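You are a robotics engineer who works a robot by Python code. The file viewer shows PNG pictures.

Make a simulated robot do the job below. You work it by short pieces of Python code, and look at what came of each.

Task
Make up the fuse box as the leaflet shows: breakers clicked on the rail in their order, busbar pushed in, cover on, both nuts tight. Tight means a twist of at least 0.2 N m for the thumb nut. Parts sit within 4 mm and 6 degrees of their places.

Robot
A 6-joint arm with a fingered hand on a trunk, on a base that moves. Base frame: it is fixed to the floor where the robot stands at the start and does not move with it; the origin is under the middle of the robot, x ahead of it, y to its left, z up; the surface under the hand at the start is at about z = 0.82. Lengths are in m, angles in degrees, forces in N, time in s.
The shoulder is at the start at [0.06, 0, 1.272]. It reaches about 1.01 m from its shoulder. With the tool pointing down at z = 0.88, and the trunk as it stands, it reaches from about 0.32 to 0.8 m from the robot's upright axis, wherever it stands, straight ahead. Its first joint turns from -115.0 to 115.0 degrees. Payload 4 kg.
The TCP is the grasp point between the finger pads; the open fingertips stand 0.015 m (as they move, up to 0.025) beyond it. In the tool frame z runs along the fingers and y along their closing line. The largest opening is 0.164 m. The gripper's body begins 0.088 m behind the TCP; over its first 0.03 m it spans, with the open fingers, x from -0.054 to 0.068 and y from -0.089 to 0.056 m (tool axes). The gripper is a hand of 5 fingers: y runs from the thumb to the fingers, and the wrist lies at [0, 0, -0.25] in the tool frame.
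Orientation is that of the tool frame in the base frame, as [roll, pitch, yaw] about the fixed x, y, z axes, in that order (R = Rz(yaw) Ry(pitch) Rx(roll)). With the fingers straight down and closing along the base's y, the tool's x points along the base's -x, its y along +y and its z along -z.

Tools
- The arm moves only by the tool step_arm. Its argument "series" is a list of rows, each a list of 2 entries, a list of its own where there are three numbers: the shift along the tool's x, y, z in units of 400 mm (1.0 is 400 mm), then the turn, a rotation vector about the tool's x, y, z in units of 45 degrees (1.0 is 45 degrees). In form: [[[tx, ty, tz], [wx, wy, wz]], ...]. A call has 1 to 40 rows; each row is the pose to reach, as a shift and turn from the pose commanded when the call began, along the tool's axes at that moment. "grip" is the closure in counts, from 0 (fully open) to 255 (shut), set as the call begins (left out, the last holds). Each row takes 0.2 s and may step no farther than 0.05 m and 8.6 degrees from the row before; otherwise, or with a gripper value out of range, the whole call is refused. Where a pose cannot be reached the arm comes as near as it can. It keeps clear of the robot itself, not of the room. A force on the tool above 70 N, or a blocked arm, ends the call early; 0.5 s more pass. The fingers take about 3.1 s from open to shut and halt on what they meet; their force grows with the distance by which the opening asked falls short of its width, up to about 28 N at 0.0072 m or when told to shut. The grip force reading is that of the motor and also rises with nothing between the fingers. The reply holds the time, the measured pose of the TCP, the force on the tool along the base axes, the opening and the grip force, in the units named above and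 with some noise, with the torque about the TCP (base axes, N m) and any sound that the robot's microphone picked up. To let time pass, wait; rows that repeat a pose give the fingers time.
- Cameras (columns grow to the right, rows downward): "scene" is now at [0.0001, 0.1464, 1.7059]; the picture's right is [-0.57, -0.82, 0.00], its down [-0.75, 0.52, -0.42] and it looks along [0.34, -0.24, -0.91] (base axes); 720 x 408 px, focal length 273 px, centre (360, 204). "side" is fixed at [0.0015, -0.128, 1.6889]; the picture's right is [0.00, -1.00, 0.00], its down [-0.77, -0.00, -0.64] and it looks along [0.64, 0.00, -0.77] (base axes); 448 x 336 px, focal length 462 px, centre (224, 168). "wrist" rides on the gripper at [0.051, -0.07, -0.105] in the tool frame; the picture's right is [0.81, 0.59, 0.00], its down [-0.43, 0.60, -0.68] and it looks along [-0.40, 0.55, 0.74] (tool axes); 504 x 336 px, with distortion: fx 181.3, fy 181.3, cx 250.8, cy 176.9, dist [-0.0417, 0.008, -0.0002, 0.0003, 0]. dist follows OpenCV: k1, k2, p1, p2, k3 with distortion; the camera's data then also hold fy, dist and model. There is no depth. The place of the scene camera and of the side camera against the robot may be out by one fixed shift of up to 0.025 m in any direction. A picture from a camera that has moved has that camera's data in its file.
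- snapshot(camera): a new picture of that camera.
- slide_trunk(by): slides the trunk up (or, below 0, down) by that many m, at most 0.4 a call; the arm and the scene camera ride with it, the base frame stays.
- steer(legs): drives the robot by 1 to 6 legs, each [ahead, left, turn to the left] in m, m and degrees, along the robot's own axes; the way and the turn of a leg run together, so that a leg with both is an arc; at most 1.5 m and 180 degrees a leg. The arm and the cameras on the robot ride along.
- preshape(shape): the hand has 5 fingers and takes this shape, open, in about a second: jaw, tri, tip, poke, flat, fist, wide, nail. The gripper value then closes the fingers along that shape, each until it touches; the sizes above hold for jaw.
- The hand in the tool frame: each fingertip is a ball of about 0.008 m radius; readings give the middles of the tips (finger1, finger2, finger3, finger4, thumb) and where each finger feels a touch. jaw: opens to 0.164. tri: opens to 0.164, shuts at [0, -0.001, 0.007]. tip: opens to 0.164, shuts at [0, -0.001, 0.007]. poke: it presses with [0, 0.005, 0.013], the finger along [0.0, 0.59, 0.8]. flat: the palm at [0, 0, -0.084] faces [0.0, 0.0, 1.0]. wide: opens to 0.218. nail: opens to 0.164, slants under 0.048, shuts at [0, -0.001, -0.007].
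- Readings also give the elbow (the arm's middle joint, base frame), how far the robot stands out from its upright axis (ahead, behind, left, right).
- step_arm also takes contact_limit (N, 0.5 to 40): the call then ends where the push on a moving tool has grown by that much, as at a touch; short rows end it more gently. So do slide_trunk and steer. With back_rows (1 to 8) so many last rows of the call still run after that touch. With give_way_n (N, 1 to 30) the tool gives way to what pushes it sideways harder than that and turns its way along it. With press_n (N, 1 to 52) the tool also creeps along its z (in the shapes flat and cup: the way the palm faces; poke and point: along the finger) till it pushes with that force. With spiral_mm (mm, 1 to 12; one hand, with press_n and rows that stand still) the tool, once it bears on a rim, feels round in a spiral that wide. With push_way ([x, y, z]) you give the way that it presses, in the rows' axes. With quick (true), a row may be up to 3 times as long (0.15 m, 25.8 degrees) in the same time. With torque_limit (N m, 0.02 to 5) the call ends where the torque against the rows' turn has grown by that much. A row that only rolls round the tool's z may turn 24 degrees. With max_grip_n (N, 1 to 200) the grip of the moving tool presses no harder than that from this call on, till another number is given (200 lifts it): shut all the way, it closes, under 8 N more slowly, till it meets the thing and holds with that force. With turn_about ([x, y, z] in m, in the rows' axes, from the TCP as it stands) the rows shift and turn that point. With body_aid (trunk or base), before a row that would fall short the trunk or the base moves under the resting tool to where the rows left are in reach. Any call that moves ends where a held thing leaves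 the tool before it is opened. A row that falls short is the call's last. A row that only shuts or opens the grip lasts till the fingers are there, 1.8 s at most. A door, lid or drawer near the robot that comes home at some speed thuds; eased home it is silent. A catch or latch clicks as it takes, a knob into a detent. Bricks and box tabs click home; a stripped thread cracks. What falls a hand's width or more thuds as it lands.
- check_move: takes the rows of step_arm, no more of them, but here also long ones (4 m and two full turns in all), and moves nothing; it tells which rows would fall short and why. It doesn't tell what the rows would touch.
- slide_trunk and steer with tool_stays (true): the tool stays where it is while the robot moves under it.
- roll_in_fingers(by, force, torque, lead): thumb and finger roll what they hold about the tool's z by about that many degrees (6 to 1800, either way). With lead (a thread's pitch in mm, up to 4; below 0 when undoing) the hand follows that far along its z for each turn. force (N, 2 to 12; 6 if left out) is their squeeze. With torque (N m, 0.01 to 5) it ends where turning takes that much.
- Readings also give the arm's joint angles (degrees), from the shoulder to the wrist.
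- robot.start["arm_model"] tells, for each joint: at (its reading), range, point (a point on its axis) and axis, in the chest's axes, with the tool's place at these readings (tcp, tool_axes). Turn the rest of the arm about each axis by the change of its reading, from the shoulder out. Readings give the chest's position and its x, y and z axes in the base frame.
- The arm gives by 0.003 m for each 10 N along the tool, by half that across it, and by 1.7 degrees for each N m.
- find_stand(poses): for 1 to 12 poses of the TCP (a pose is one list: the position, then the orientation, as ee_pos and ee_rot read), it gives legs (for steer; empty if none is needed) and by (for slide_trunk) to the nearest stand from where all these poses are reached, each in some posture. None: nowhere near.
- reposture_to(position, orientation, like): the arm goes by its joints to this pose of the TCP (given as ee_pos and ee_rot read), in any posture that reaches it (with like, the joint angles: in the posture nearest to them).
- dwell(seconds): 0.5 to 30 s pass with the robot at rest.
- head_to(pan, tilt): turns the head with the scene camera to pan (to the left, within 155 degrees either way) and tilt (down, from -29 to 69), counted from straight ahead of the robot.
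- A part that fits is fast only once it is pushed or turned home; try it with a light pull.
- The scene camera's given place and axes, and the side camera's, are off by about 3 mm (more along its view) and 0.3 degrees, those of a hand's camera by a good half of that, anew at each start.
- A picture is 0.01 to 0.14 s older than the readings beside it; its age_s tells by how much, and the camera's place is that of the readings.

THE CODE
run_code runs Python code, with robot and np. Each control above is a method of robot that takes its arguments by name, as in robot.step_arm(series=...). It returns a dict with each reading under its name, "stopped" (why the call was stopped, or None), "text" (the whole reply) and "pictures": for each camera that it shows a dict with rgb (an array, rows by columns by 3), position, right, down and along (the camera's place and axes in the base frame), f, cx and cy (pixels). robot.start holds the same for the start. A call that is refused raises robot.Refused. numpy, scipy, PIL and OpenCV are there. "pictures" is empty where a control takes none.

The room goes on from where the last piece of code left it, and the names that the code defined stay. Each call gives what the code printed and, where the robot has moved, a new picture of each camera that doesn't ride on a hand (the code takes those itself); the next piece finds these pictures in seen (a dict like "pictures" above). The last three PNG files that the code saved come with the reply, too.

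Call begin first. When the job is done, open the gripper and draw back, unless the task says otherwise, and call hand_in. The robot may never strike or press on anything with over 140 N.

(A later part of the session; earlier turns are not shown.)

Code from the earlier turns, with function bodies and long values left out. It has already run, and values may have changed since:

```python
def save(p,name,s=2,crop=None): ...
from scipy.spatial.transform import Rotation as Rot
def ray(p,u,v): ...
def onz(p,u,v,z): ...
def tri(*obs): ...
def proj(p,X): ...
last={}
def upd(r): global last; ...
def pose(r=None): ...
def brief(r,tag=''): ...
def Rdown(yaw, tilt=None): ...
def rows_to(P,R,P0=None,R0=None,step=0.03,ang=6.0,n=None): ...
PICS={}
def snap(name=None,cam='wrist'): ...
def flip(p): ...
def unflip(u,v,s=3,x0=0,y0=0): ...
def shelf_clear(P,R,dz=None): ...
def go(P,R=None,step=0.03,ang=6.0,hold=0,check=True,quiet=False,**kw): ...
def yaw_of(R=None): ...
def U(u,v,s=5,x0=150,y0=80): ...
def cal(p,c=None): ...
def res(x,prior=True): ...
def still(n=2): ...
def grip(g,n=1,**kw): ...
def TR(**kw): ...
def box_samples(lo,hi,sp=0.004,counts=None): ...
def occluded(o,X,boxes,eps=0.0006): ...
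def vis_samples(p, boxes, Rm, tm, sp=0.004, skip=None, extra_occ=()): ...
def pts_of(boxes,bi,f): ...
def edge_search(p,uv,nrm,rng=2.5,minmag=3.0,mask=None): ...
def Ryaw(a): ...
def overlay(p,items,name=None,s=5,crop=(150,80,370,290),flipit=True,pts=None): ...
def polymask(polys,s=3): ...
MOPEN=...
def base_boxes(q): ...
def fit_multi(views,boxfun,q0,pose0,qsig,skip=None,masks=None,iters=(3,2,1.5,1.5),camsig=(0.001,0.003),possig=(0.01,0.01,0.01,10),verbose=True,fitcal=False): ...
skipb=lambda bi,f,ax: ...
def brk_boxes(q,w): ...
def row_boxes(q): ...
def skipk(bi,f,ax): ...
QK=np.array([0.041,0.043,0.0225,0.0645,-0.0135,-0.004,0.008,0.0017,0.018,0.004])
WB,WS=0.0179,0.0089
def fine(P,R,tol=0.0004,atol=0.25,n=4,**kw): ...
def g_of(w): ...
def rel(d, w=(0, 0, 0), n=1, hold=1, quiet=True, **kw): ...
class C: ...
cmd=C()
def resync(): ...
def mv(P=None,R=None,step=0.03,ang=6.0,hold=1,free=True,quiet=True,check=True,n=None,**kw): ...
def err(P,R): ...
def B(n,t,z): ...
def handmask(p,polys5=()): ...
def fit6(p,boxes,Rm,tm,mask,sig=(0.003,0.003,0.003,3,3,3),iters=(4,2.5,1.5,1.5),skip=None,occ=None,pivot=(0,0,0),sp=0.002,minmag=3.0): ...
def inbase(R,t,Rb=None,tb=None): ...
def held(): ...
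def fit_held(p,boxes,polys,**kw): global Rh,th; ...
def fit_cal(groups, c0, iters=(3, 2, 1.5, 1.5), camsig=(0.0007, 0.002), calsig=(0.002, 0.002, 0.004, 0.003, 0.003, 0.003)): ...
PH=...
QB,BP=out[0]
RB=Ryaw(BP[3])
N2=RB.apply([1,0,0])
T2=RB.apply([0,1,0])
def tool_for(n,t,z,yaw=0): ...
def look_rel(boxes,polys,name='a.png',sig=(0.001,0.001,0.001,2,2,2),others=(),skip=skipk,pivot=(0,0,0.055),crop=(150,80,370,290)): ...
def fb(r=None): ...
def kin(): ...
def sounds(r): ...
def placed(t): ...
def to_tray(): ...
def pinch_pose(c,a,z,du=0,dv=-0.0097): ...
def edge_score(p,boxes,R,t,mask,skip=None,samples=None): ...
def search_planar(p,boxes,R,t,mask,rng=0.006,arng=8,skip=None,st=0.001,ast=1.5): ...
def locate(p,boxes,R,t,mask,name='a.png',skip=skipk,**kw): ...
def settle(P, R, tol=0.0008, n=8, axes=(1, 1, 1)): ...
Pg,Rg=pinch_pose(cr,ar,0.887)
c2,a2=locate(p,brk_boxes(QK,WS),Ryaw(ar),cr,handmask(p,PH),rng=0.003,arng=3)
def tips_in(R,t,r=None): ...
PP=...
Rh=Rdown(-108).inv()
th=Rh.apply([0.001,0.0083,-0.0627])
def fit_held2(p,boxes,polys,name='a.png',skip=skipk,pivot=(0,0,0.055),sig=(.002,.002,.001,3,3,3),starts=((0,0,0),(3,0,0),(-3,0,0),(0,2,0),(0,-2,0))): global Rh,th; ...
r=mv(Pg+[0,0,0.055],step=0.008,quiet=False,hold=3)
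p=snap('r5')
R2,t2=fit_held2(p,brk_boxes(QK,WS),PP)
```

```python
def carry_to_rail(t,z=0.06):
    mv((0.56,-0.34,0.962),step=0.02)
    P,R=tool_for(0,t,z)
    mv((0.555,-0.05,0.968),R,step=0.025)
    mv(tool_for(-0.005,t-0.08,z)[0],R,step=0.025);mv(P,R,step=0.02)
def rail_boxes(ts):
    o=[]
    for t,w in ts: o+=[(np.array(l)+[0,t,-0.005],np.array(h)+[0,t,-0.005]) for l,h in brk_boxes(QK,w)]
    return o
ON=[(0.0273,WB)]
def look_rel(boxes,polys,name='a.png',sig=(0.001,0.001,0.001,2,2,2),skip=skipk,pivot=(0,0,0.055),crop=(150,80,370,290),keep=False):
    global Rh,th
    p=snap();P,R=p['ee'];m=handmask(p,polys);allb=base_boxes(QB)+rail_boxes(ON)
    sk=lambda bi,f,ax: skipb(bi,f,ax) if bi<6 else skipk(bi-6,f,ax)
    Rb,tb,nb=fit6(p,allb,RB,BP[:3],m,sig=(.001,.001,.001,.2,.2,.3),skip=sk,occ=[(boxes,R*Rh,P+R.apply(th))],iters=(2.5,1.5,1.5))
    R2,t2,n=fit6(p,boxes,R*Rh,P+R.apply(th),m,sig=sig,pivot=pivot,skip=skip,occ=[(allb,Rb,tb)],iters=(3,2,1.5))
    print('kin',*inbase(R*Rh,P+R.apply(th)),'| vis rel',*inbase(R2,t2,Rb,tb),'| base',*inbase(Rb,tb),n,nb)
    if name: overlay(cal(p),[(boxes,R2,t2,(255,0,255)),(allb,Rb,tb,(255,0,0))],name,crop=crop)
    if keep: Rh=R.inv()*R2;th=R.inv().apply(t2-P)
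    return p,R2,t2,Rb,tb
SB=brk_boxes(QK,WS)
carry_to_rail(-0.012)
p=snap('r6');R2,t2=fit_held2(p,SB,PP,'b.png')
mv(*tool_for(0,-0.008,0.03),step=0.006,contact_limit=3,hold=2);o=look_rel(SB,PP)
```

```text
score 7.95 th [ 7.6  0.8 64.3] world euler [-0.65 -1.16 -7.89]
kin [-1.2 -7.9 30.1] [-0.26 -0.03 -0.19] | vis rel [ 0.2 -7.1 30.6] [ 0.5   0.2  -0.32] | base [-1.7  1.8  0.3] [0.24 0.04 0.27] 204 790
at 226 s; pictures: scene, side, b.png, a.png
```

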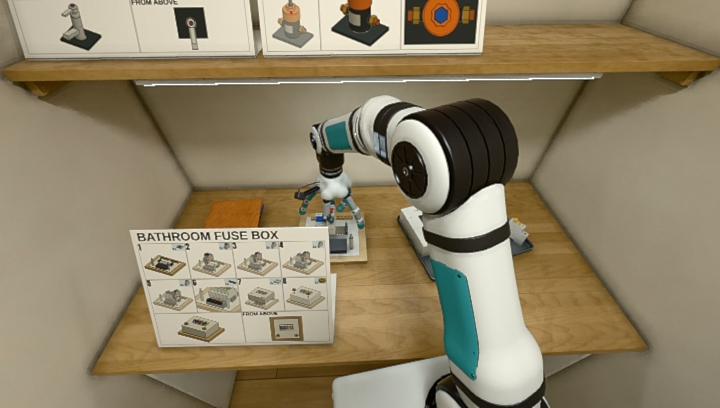

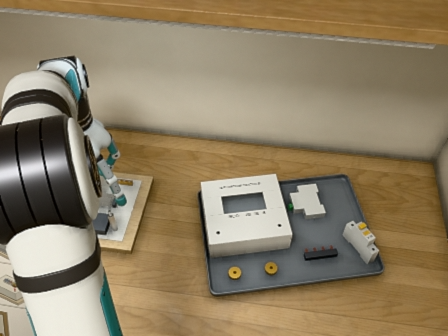

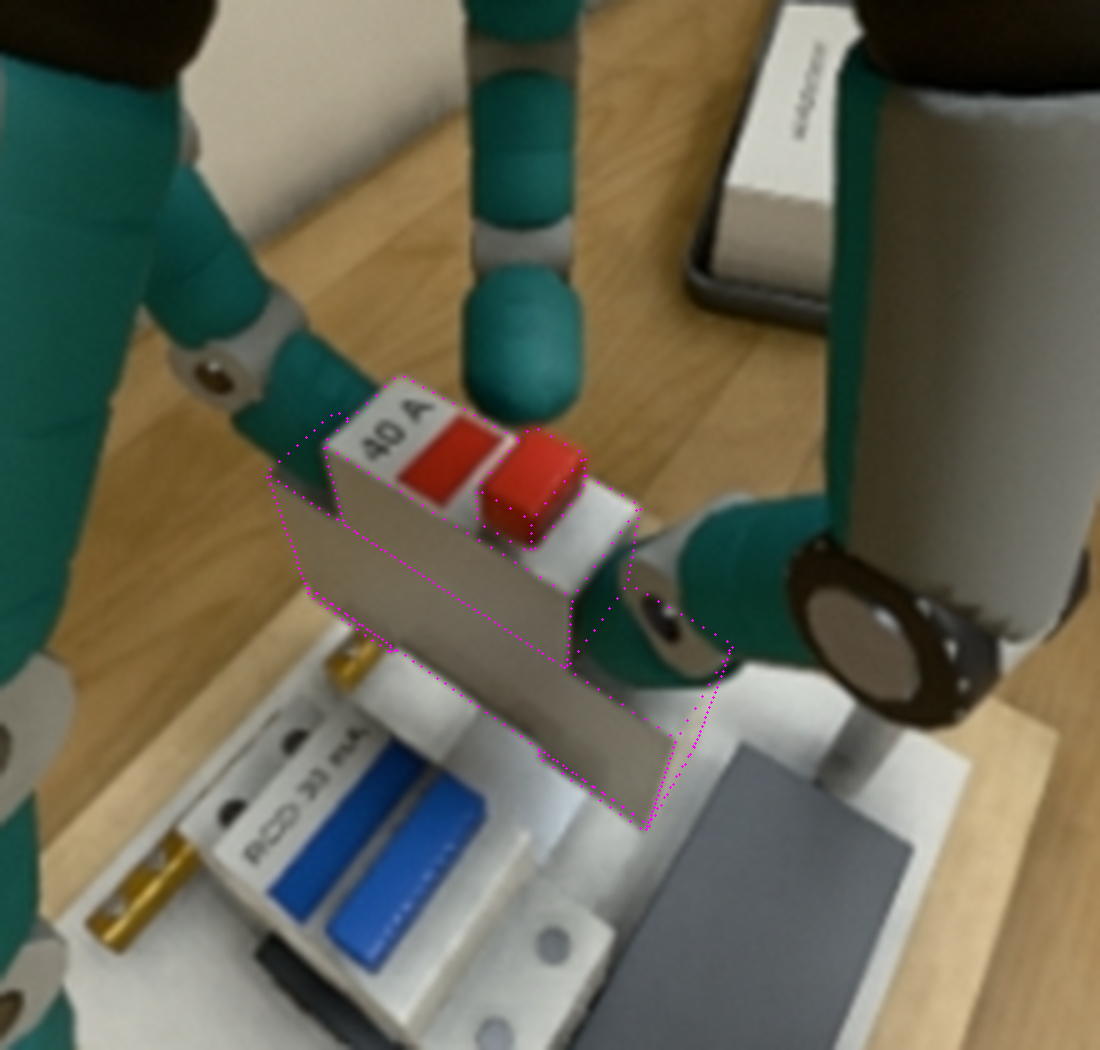

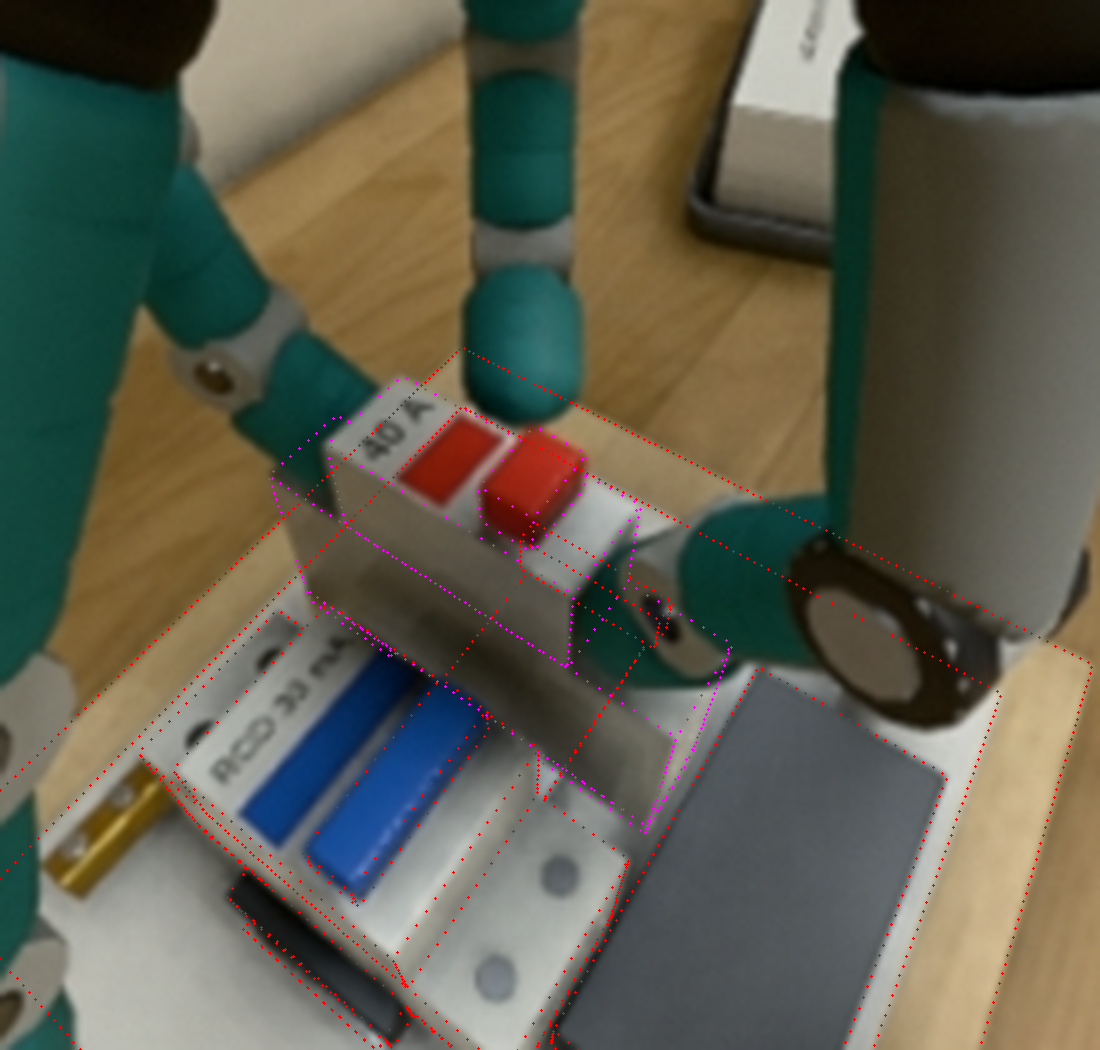

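```python
mv(*tool_for(-0.0008,-0.006,0.016),step=0.004,contact_limit=3,hold=2);o=look_rel(SB,PP,None)
mv(*tool_for(-0.0008,-0.005,0.005),step=0.003,contact_limit=2.5,hold=3);print(fb());o=look_rel(SB,PP,None)
for t in (-0.003,-0.0015,0.0):
    r=mv(*tool_for(-0.0008,t,0.004),hold=4,free=False);print(t,fb(r),r['ft_torque']);o=look_rel(SB,PP)
```

```text
kin [-0.2 -5.  16.5] [ 0.15 -0.06 -0.09] | vis rel [ 0.  -4.9 17.1] [ 0.43  0.07 -0.45] | base [-1.7 -0.4 -0.9] [0.26 0.03 0.27] 164 789
[-0.   0.1 -0.8]
kin [-0.8 -5.   5.6] [ 0.15 -0.06 -0.09] | vis rel [-0.8 -4.   5.3] [ 0.64  0.33 -0.64] | base [-1.6  0.2 -0.3] [ 0.28 -0.03  0.32] 117 754
-0.003 [-0.  -0.2 -0.9] [-0.02, 0.0, -0.02]
kin [ 0.4 -2.8  4.4] [ 0.15 -0.06 -0.09] | vis rel [ 0.3 -1.6  4.6] [ 0.54  0.15 -0.44] | base [-0.2 -0.2  0.1] [ 0.27 -0.08  0.21] 112 785
-0.0015 [-0.   0.1 -0.6] [0.0, 0.01, 0.0]
kin [-1.5 -1.3  4.6] [ 0.15 -0.06 -0.09] | vis rel [ 0.1 -0.3  4.3] [ 0.63  0.22 -0.46] | base [-1.   0.2  0.5] [ 0.29 -0.02  0.26] 111 769
0.0 [ 0.  -0.3 -1.1] [-0.01, -0.01, 0.01]
kin [-1.   0.2  4.2] [ 0.15 -0.06 -0.09] | vis rel [-0.   0.2  4.6] [ 0.22  0.24 -0.52] | base [-0.4  2.1  0.1] [ 0.22 -0.06  0.36] 103 791
at 232 s; pictures: scene, side, a.png
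```

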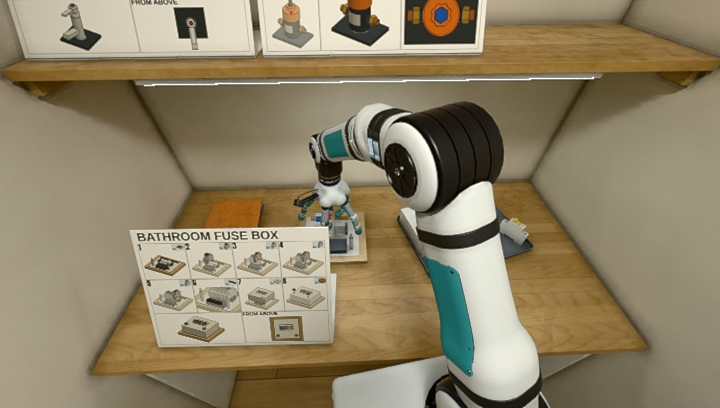

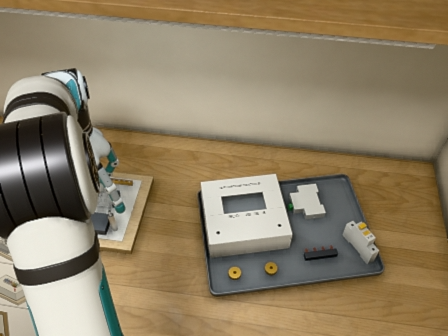

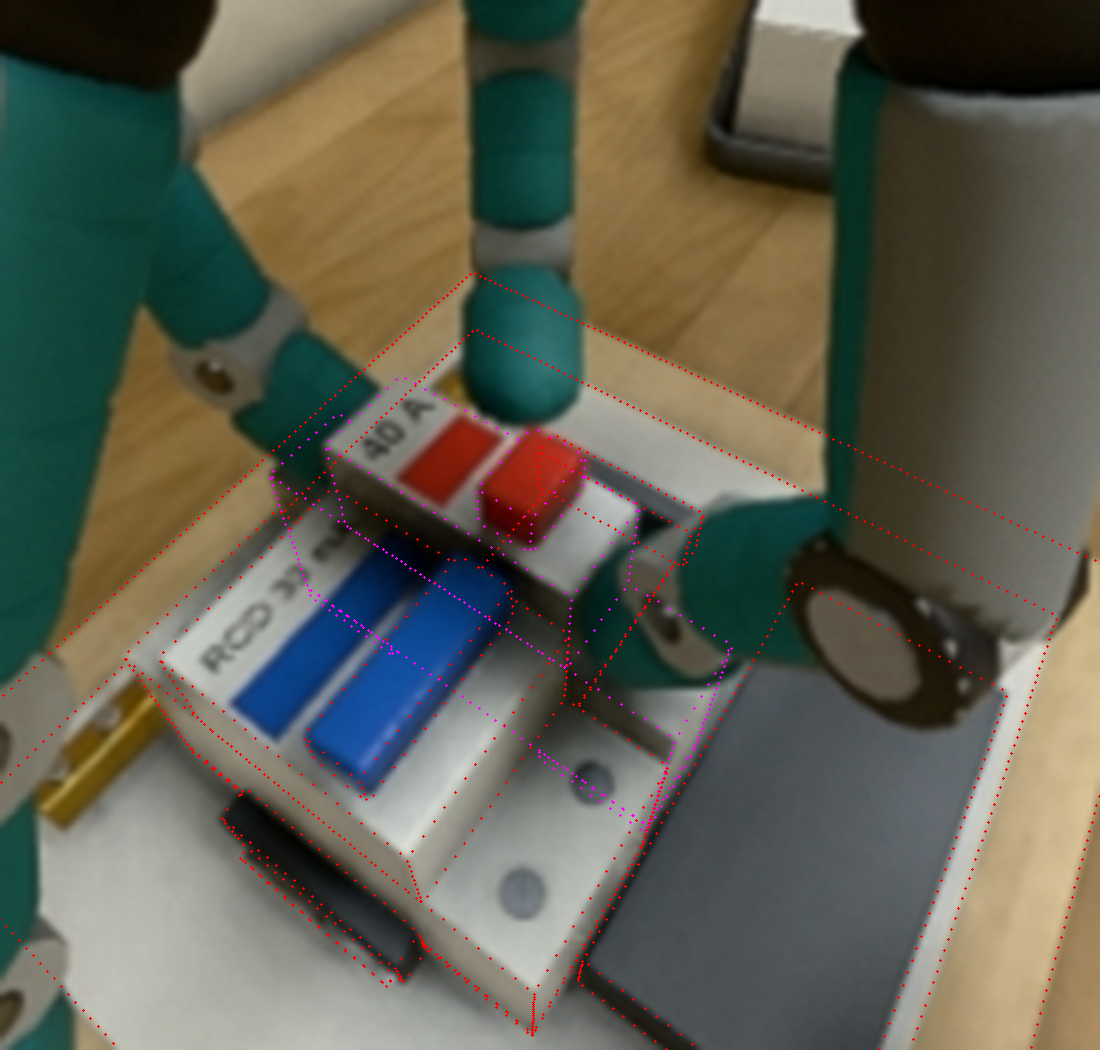

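```python
def press_down(n,t,zs=(0.002,0.0,-0.002,-0.004,-0.006,-0.008,-0.0095,-0.011),fmax=13):
    for z in zs:
        r=mv(*tool_for(n,t,z),hold=3,free=False,quiet=True);print(z,*kin(),fb(r),r['ft_torque'],sounds(r))
        if fb(r)[2]>fmax or sounds(r): break
    return r
r=press_down(-0.001,0.0008)
o=look_rel(SB,PP)
```

```text
0.002 [-0.9  0.7  2.9] [ 0.15 -0.06  0.01] [-0.  -2.7 -0.2] [-0.01, -0.02, 0.08] []
0.0 [-1.2  0.2  1.4] [-0.01  0.1   0.12] [ 0.3 -3.2  0.4] [0.01, 0.02, 0.09] []
-0.002 [-1.7  1.2 -0.3] [-0.01  0.1   0.12] [ 0.2 -3.1 -0. ] [0.0, 0.05, 0.05] []
-0.004 [-1.6 -0.1 -2.9] [0.08 0.07 0.12] [-0.2 -2.3  0. ] [-0.02, 0.04, 0.04] []
-0.006 [-0.4 -0.2 -5.7] [-0.01  0.1   0.12] [-0.3 -3.5  0.2] [-0.03, 0.01, 0.07] []
 ee_pos=[0.5981, 0.1705, 0.9048] ee_rot=[-179.7, -0.9, 63.2] ft_force=[-2.4, -4.7, 4.3] ft_torque=[0.03, 0.02, 0.09] gripper_width=0.0389 finger_force=13.4 
    > mean force: [-2.2, -4.75, 3.61]
    > touch: [-, [0.0152, 0.0199, 0.0069], -, -, [0.0023, -0.022, 0.0075]]
    > joints allow a turn about the tool's z of: [130.0, -210.0]
    > heard: snap
-0.008 [-1.7  0.5 -5.8] [0.08 0.07 0.12] [-1.5 -5.   3.6] [0.03, 0.02, 0.09] ['heard: snap']
kin [-1.7  0.5 -5.8] [0.08 0.07 0.12] | vis rel [-3.7  0.8 -5. ] [0.97 0.74 0.23] | base [ 0.9  0.2 -0.5] [ 0.22 -0.36  0.09] 70 528
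at 238 s; pictures: scene, side, a.png
```

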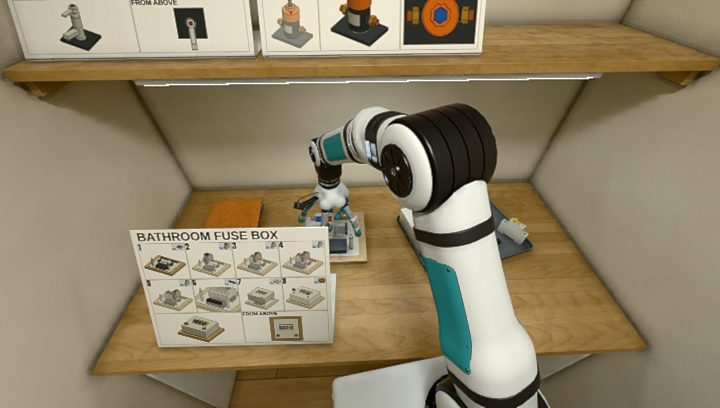

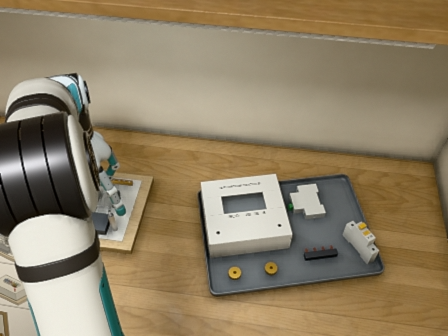

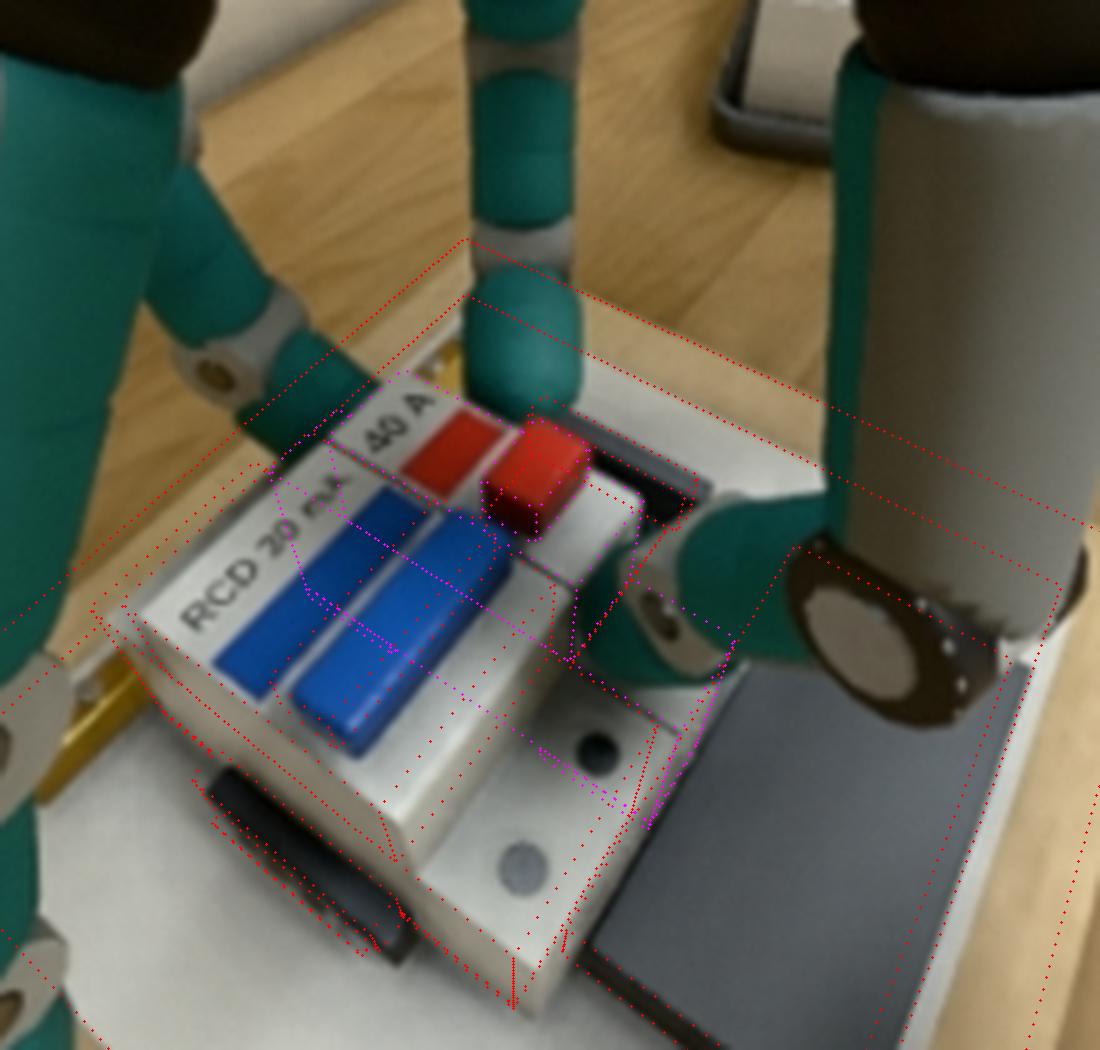

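```python
def pull_release(n,t):
    for z in (-0.005,-0.003,-0.001):
        r=mv(*tool_for(n,t,z),hold=3,free=False);print(z,*kin(),fb(r),sounds(r))
        if fb(r)[2]<-3.5: break
    r=mv(*tool_for(n,t,-0.0045),hold=2,free=False)
    r=grip(160,2);brief(r)
    mv(cmd.P+[0,0,0.045],step=0.008,quiet=False)
def check_base(views=((-62,(0,-0.01,0.105)),),name='a.png'):
    allb=base_boxes(QB)+rail_boxes(ON);sk=lambda bi,f,ax: skipb(bi,f,ax) if bi<6 else skipk(bi-6,f,ax);o=[]
    for i,(yaw,P) in enumerate(views):
        mv(B(*P),Rdown(yaw),hold=3);p=snap()
        R1,t1=search_planar(p,allb,RB,BP[:3],MOPEN,rng=0.005,arng=2,ast=1,skip=sk)
        Rb,tb,nb=fit6(p,allb,R1,t1,MOPEN,sig=(.002,.002,.0005,.15,.15,1),skip=sk,iters=(2.5,1.5,1.5));print('base',*inbase(Rb,tb));o.append((p,Rb,tb))
        overlay(cal(p),[(allb,Rb,tb,(255,0,0))],'abc'[i%3]+'.png')
    return o
pull_release(-0.002,-0.001)
ON.append((0.0002,WS))
upd(robot.preshape(shape='jaw'))
o=check_base(((-152,(0,0.01,0.11)),(-62,(0,-0.01,0.11)),(28,(0,-0.03,0.11))))
```

```text
-0.005 [-0.7 -1.1 -5.8] [ 0.05 -0.03  0.11] [ 2.3 -0.9 -2.7] []
-0.003 [-1.1 -1.2 -5.3] [-0.08 -0.09  0.01] [ 3.5 -0.1 -5.5] []
 ee_pos=[0.5973, 0.169, 0.9069] ee_rot=[-179.7, -0.9, 63.2] ft_force=[-0.7, -0.2, 0.2] ft_torque=[0.0, 0.02, -0.01] gripper_width=0.0615 finger_force=0.0 
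    > mean force: [0.61, -0.43, -0.78]
    > joints allow a turn about the tool's z of: [130.0, -210.0]
 ee_pos=[0.5973, 0.1694, 0.9508] ee_rot=[-179.8, -0.9, 63.2] ft_force=[-0.7, -0.5, -0.4] ft_torque=[-0.01, 0.0, 0.0] gripper_width=0.0616 finger_force=0.1 
    > joints allow a turn about the tool's z of: [130.0, -210.0]
base [-2.2  0.4 -0.9] [0.35 0.01 0.22]
base [-0.9  0.6  0.1] [0.13 0.04 0.3 ]
base [-1.9 -0.2 -0.8] [-0.08  0.04  0.26]
at 254 s; pictures: scene, side, a.png, b.png, c.png
```

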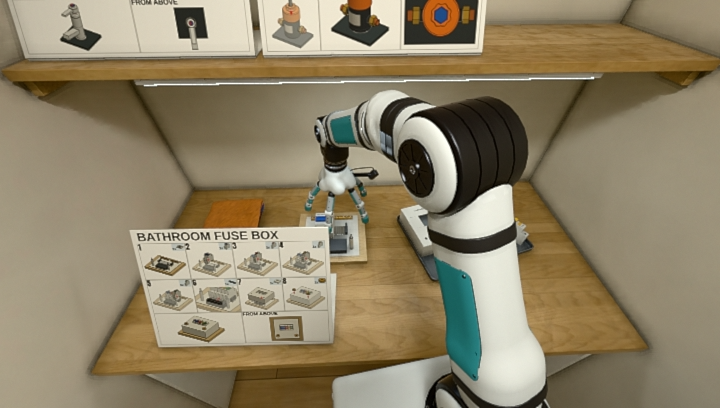

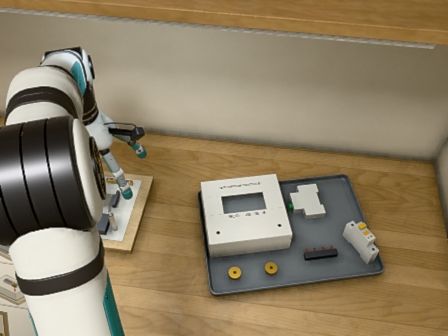

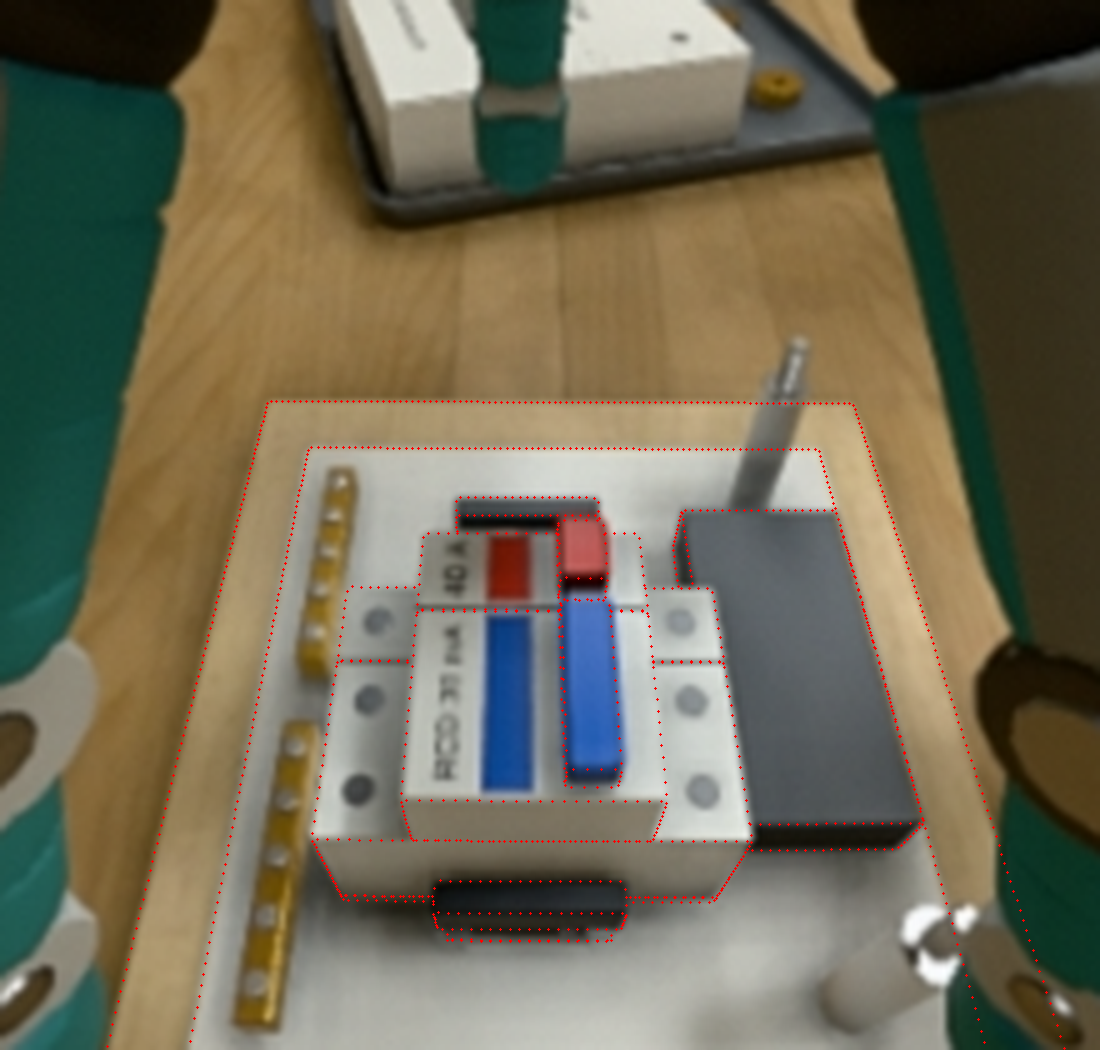

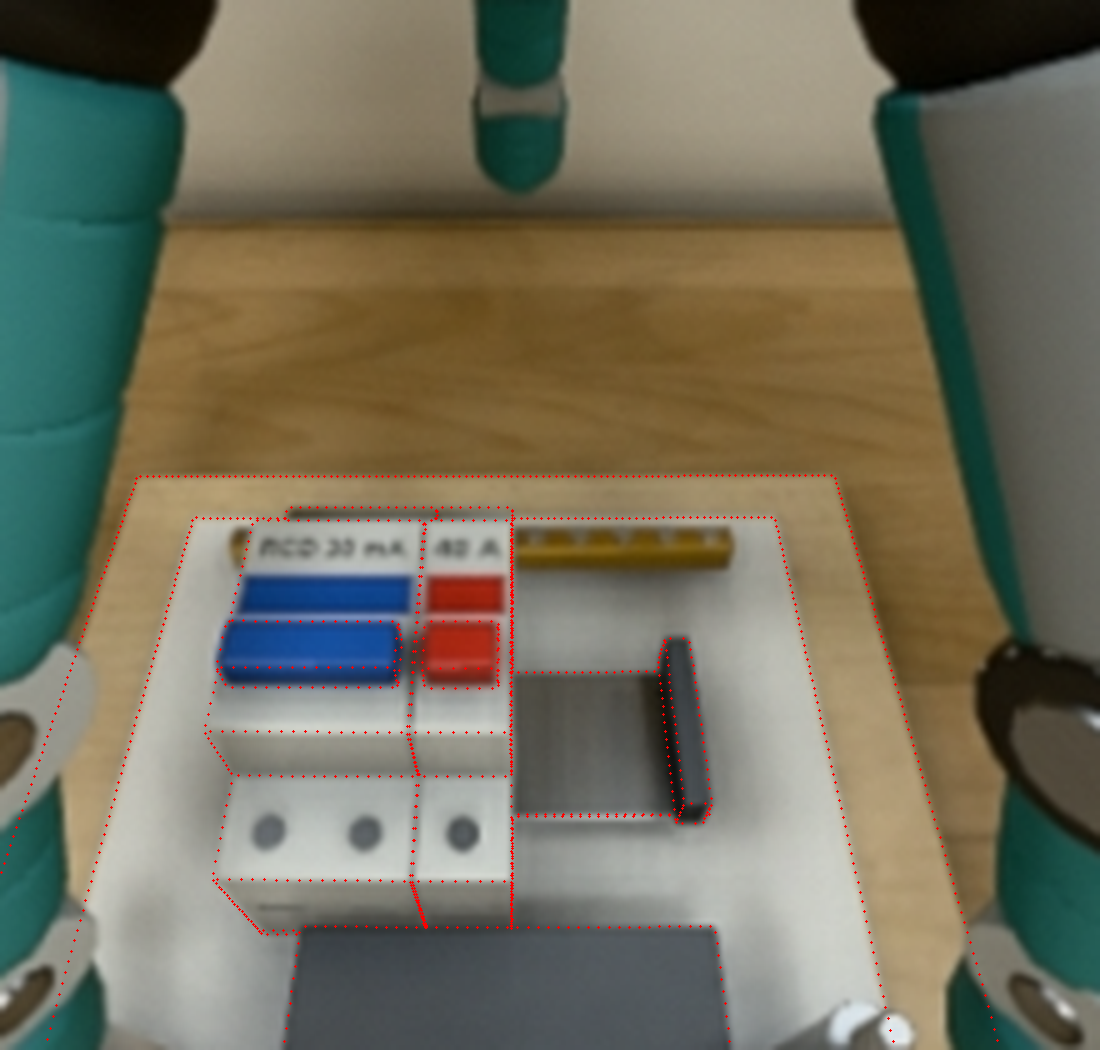

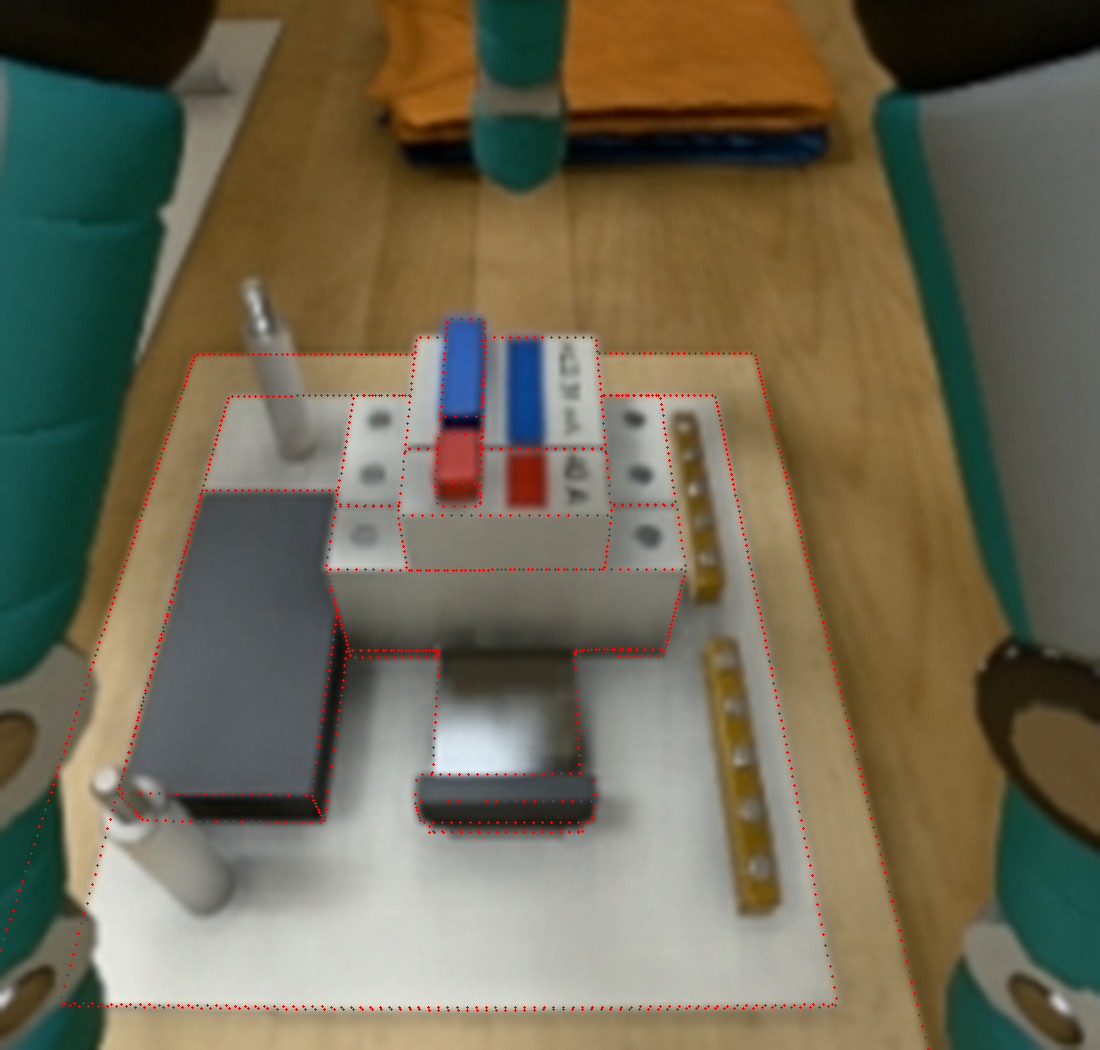

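```python
def set_base(dn,dt,dz,da):
    global BP,RB,N2,T2
    BP=np.r_[B(dn,dt,dz),BP[3]+da];RB=Ryaw(BP[3]);N2=RB.apply([1,0,0]);T2=RB.apply([0,1,0])
set_base(-0.0016,0.0003,-0.0004,0.26)
mv(B(-0.02,-0.04,0.12),Rdown(-45),ang=8);mv((0.555,-0.1,0.965),Rdown(-45))
mv((0.565,-0.30,0.94),Rdown(-45),hold=3);snap('g0')
mv((0.58,-0.31,0.94),Rdown(25),hold=3);snap('g1')
mv((0.55,-0.33,0.945),Rdown(-80));mv((0.53,-0.35,0.945),Rdown(-170),hold=3);snap('y0')
for nm,f in zip(('g0','g1','y0'),'abc'): save(flip(PICS[nm]),f+'.png',5,(150,80,370,290))
```

```text
at 272 s; pictures: scene, side, a.png, b.png, c.png
```

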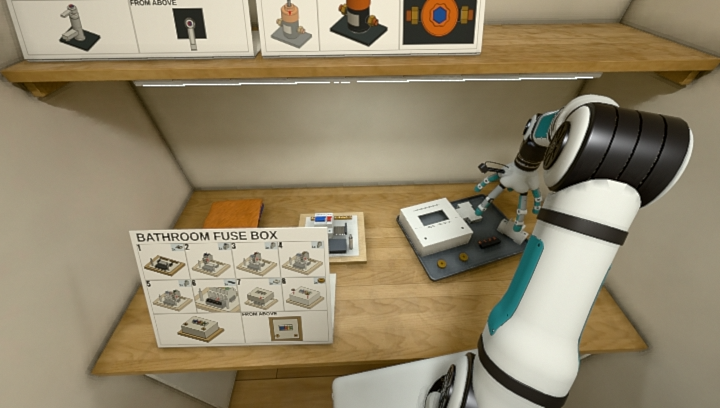

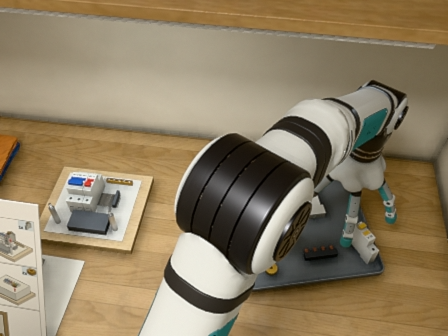

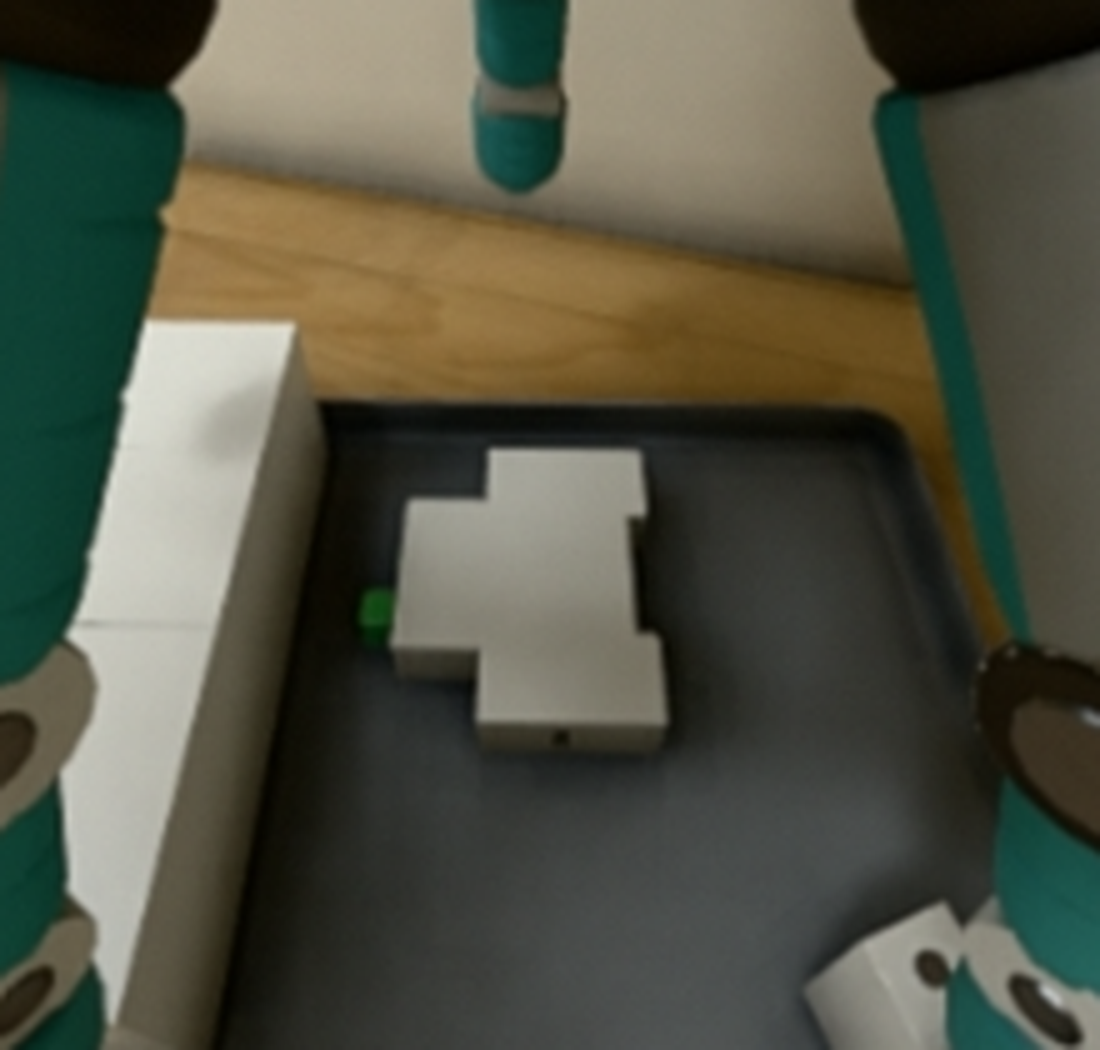

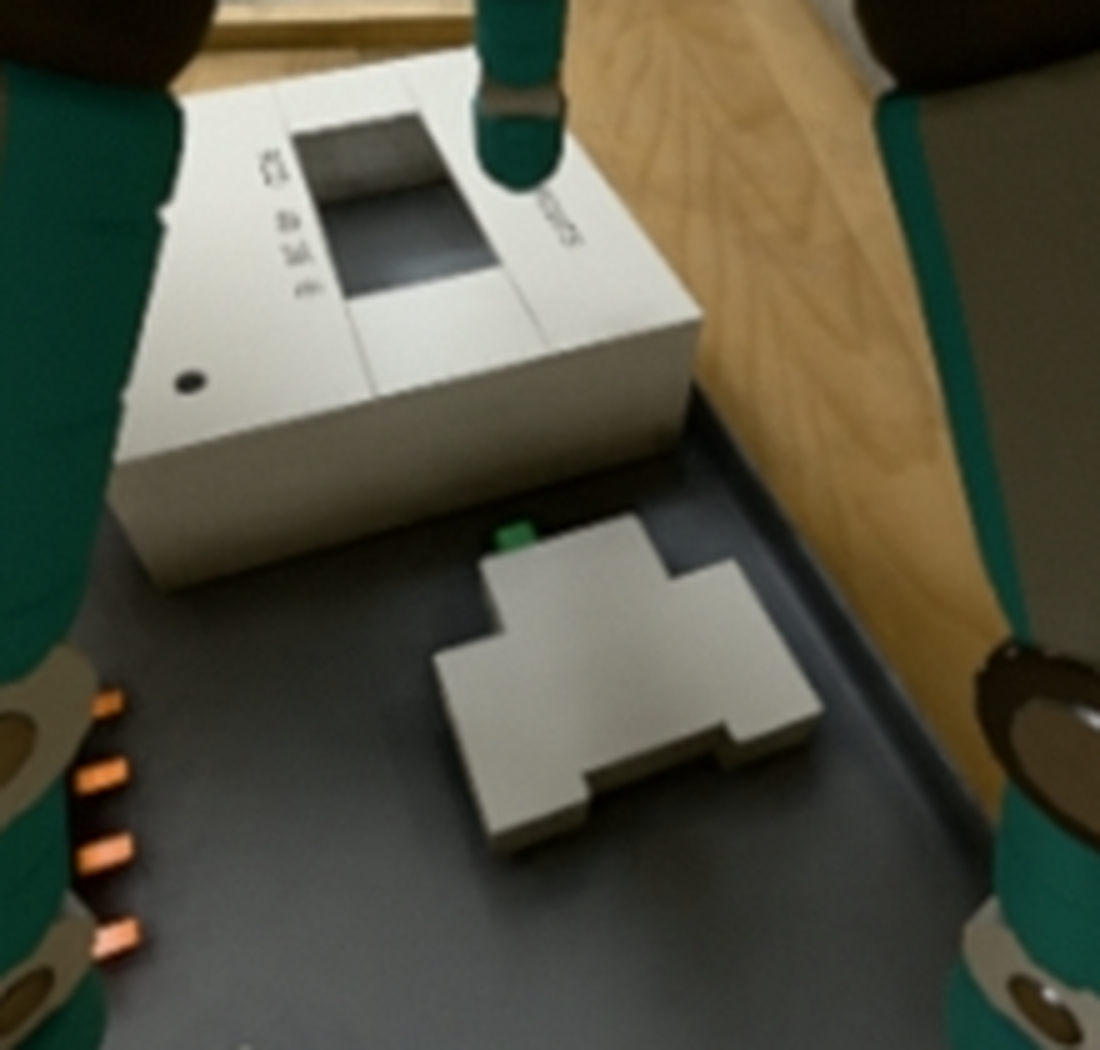

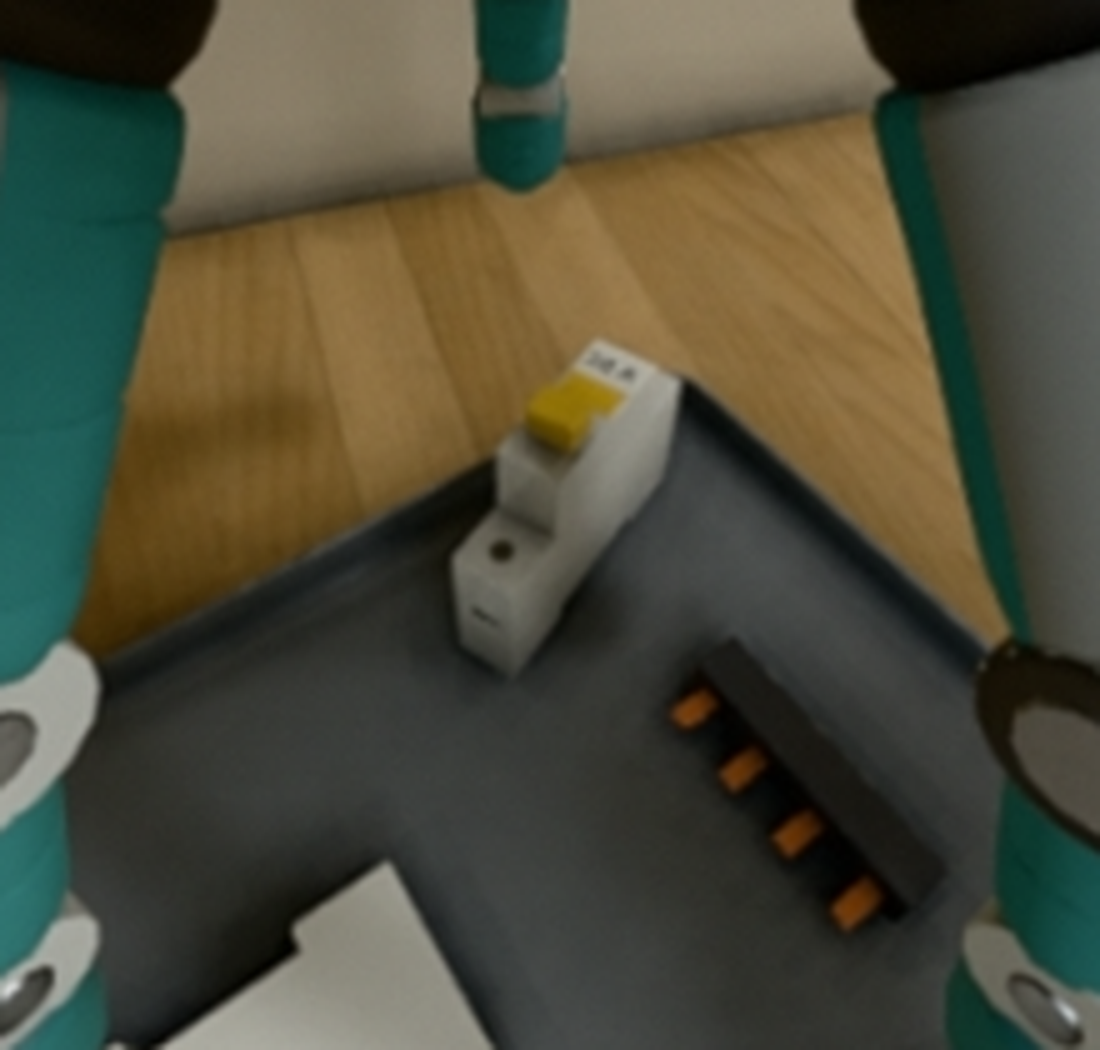

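```python
ay=216.;cy=np.array([0.523,-0.3785,0.8236])+Ryaw(ay).apply([0.033,0,0])
cy,ay=locate(PICS['y0'],SB,Ryaw(ay),cy,MOPEN,rng=0.005,arng=10.5)
c_,a_=locate(PICS['t2'],SB,Ryaw(ay),cy,MOPEN,'b.png',rng=0.002,arng=3)
ay=ay%360
upd(robot.preshape(shape='tri'));grip(160,2)
Pg,Rg=pinch_pose(cy,ay,0.887,dv=-0.0092)
mv(Pg+[0,0,0.06],Rg);mv(Pg+[0,0,0.035],Rg,step=0.01,hold=3);print(err(Pg+[0,0,0.035],Rg),last['joint angles'])
p=snap('y1');cy2,ay2=locate(p,SB,Ryaw(ay),cy,handmask(p,PH),'c.png',rng=0.003,arng=3)
```

```text
located [ 0.4933 -0.395   0.8233] -150.93 299
located [ 0.493  -0.3954  0.8234] -150.82 262
(array([-0.7, -0.2, -0.6]), array([ 0.12, -0.08,  0.13])) [42.2, 30.9, 0.0, 91.4, 0.3, 57.8, 126.5]
located [ 0.4942 -0.3955  0.8231] -150.69 281
at 281 s; pictures: scene, side, a.png, b.png, c.png
```

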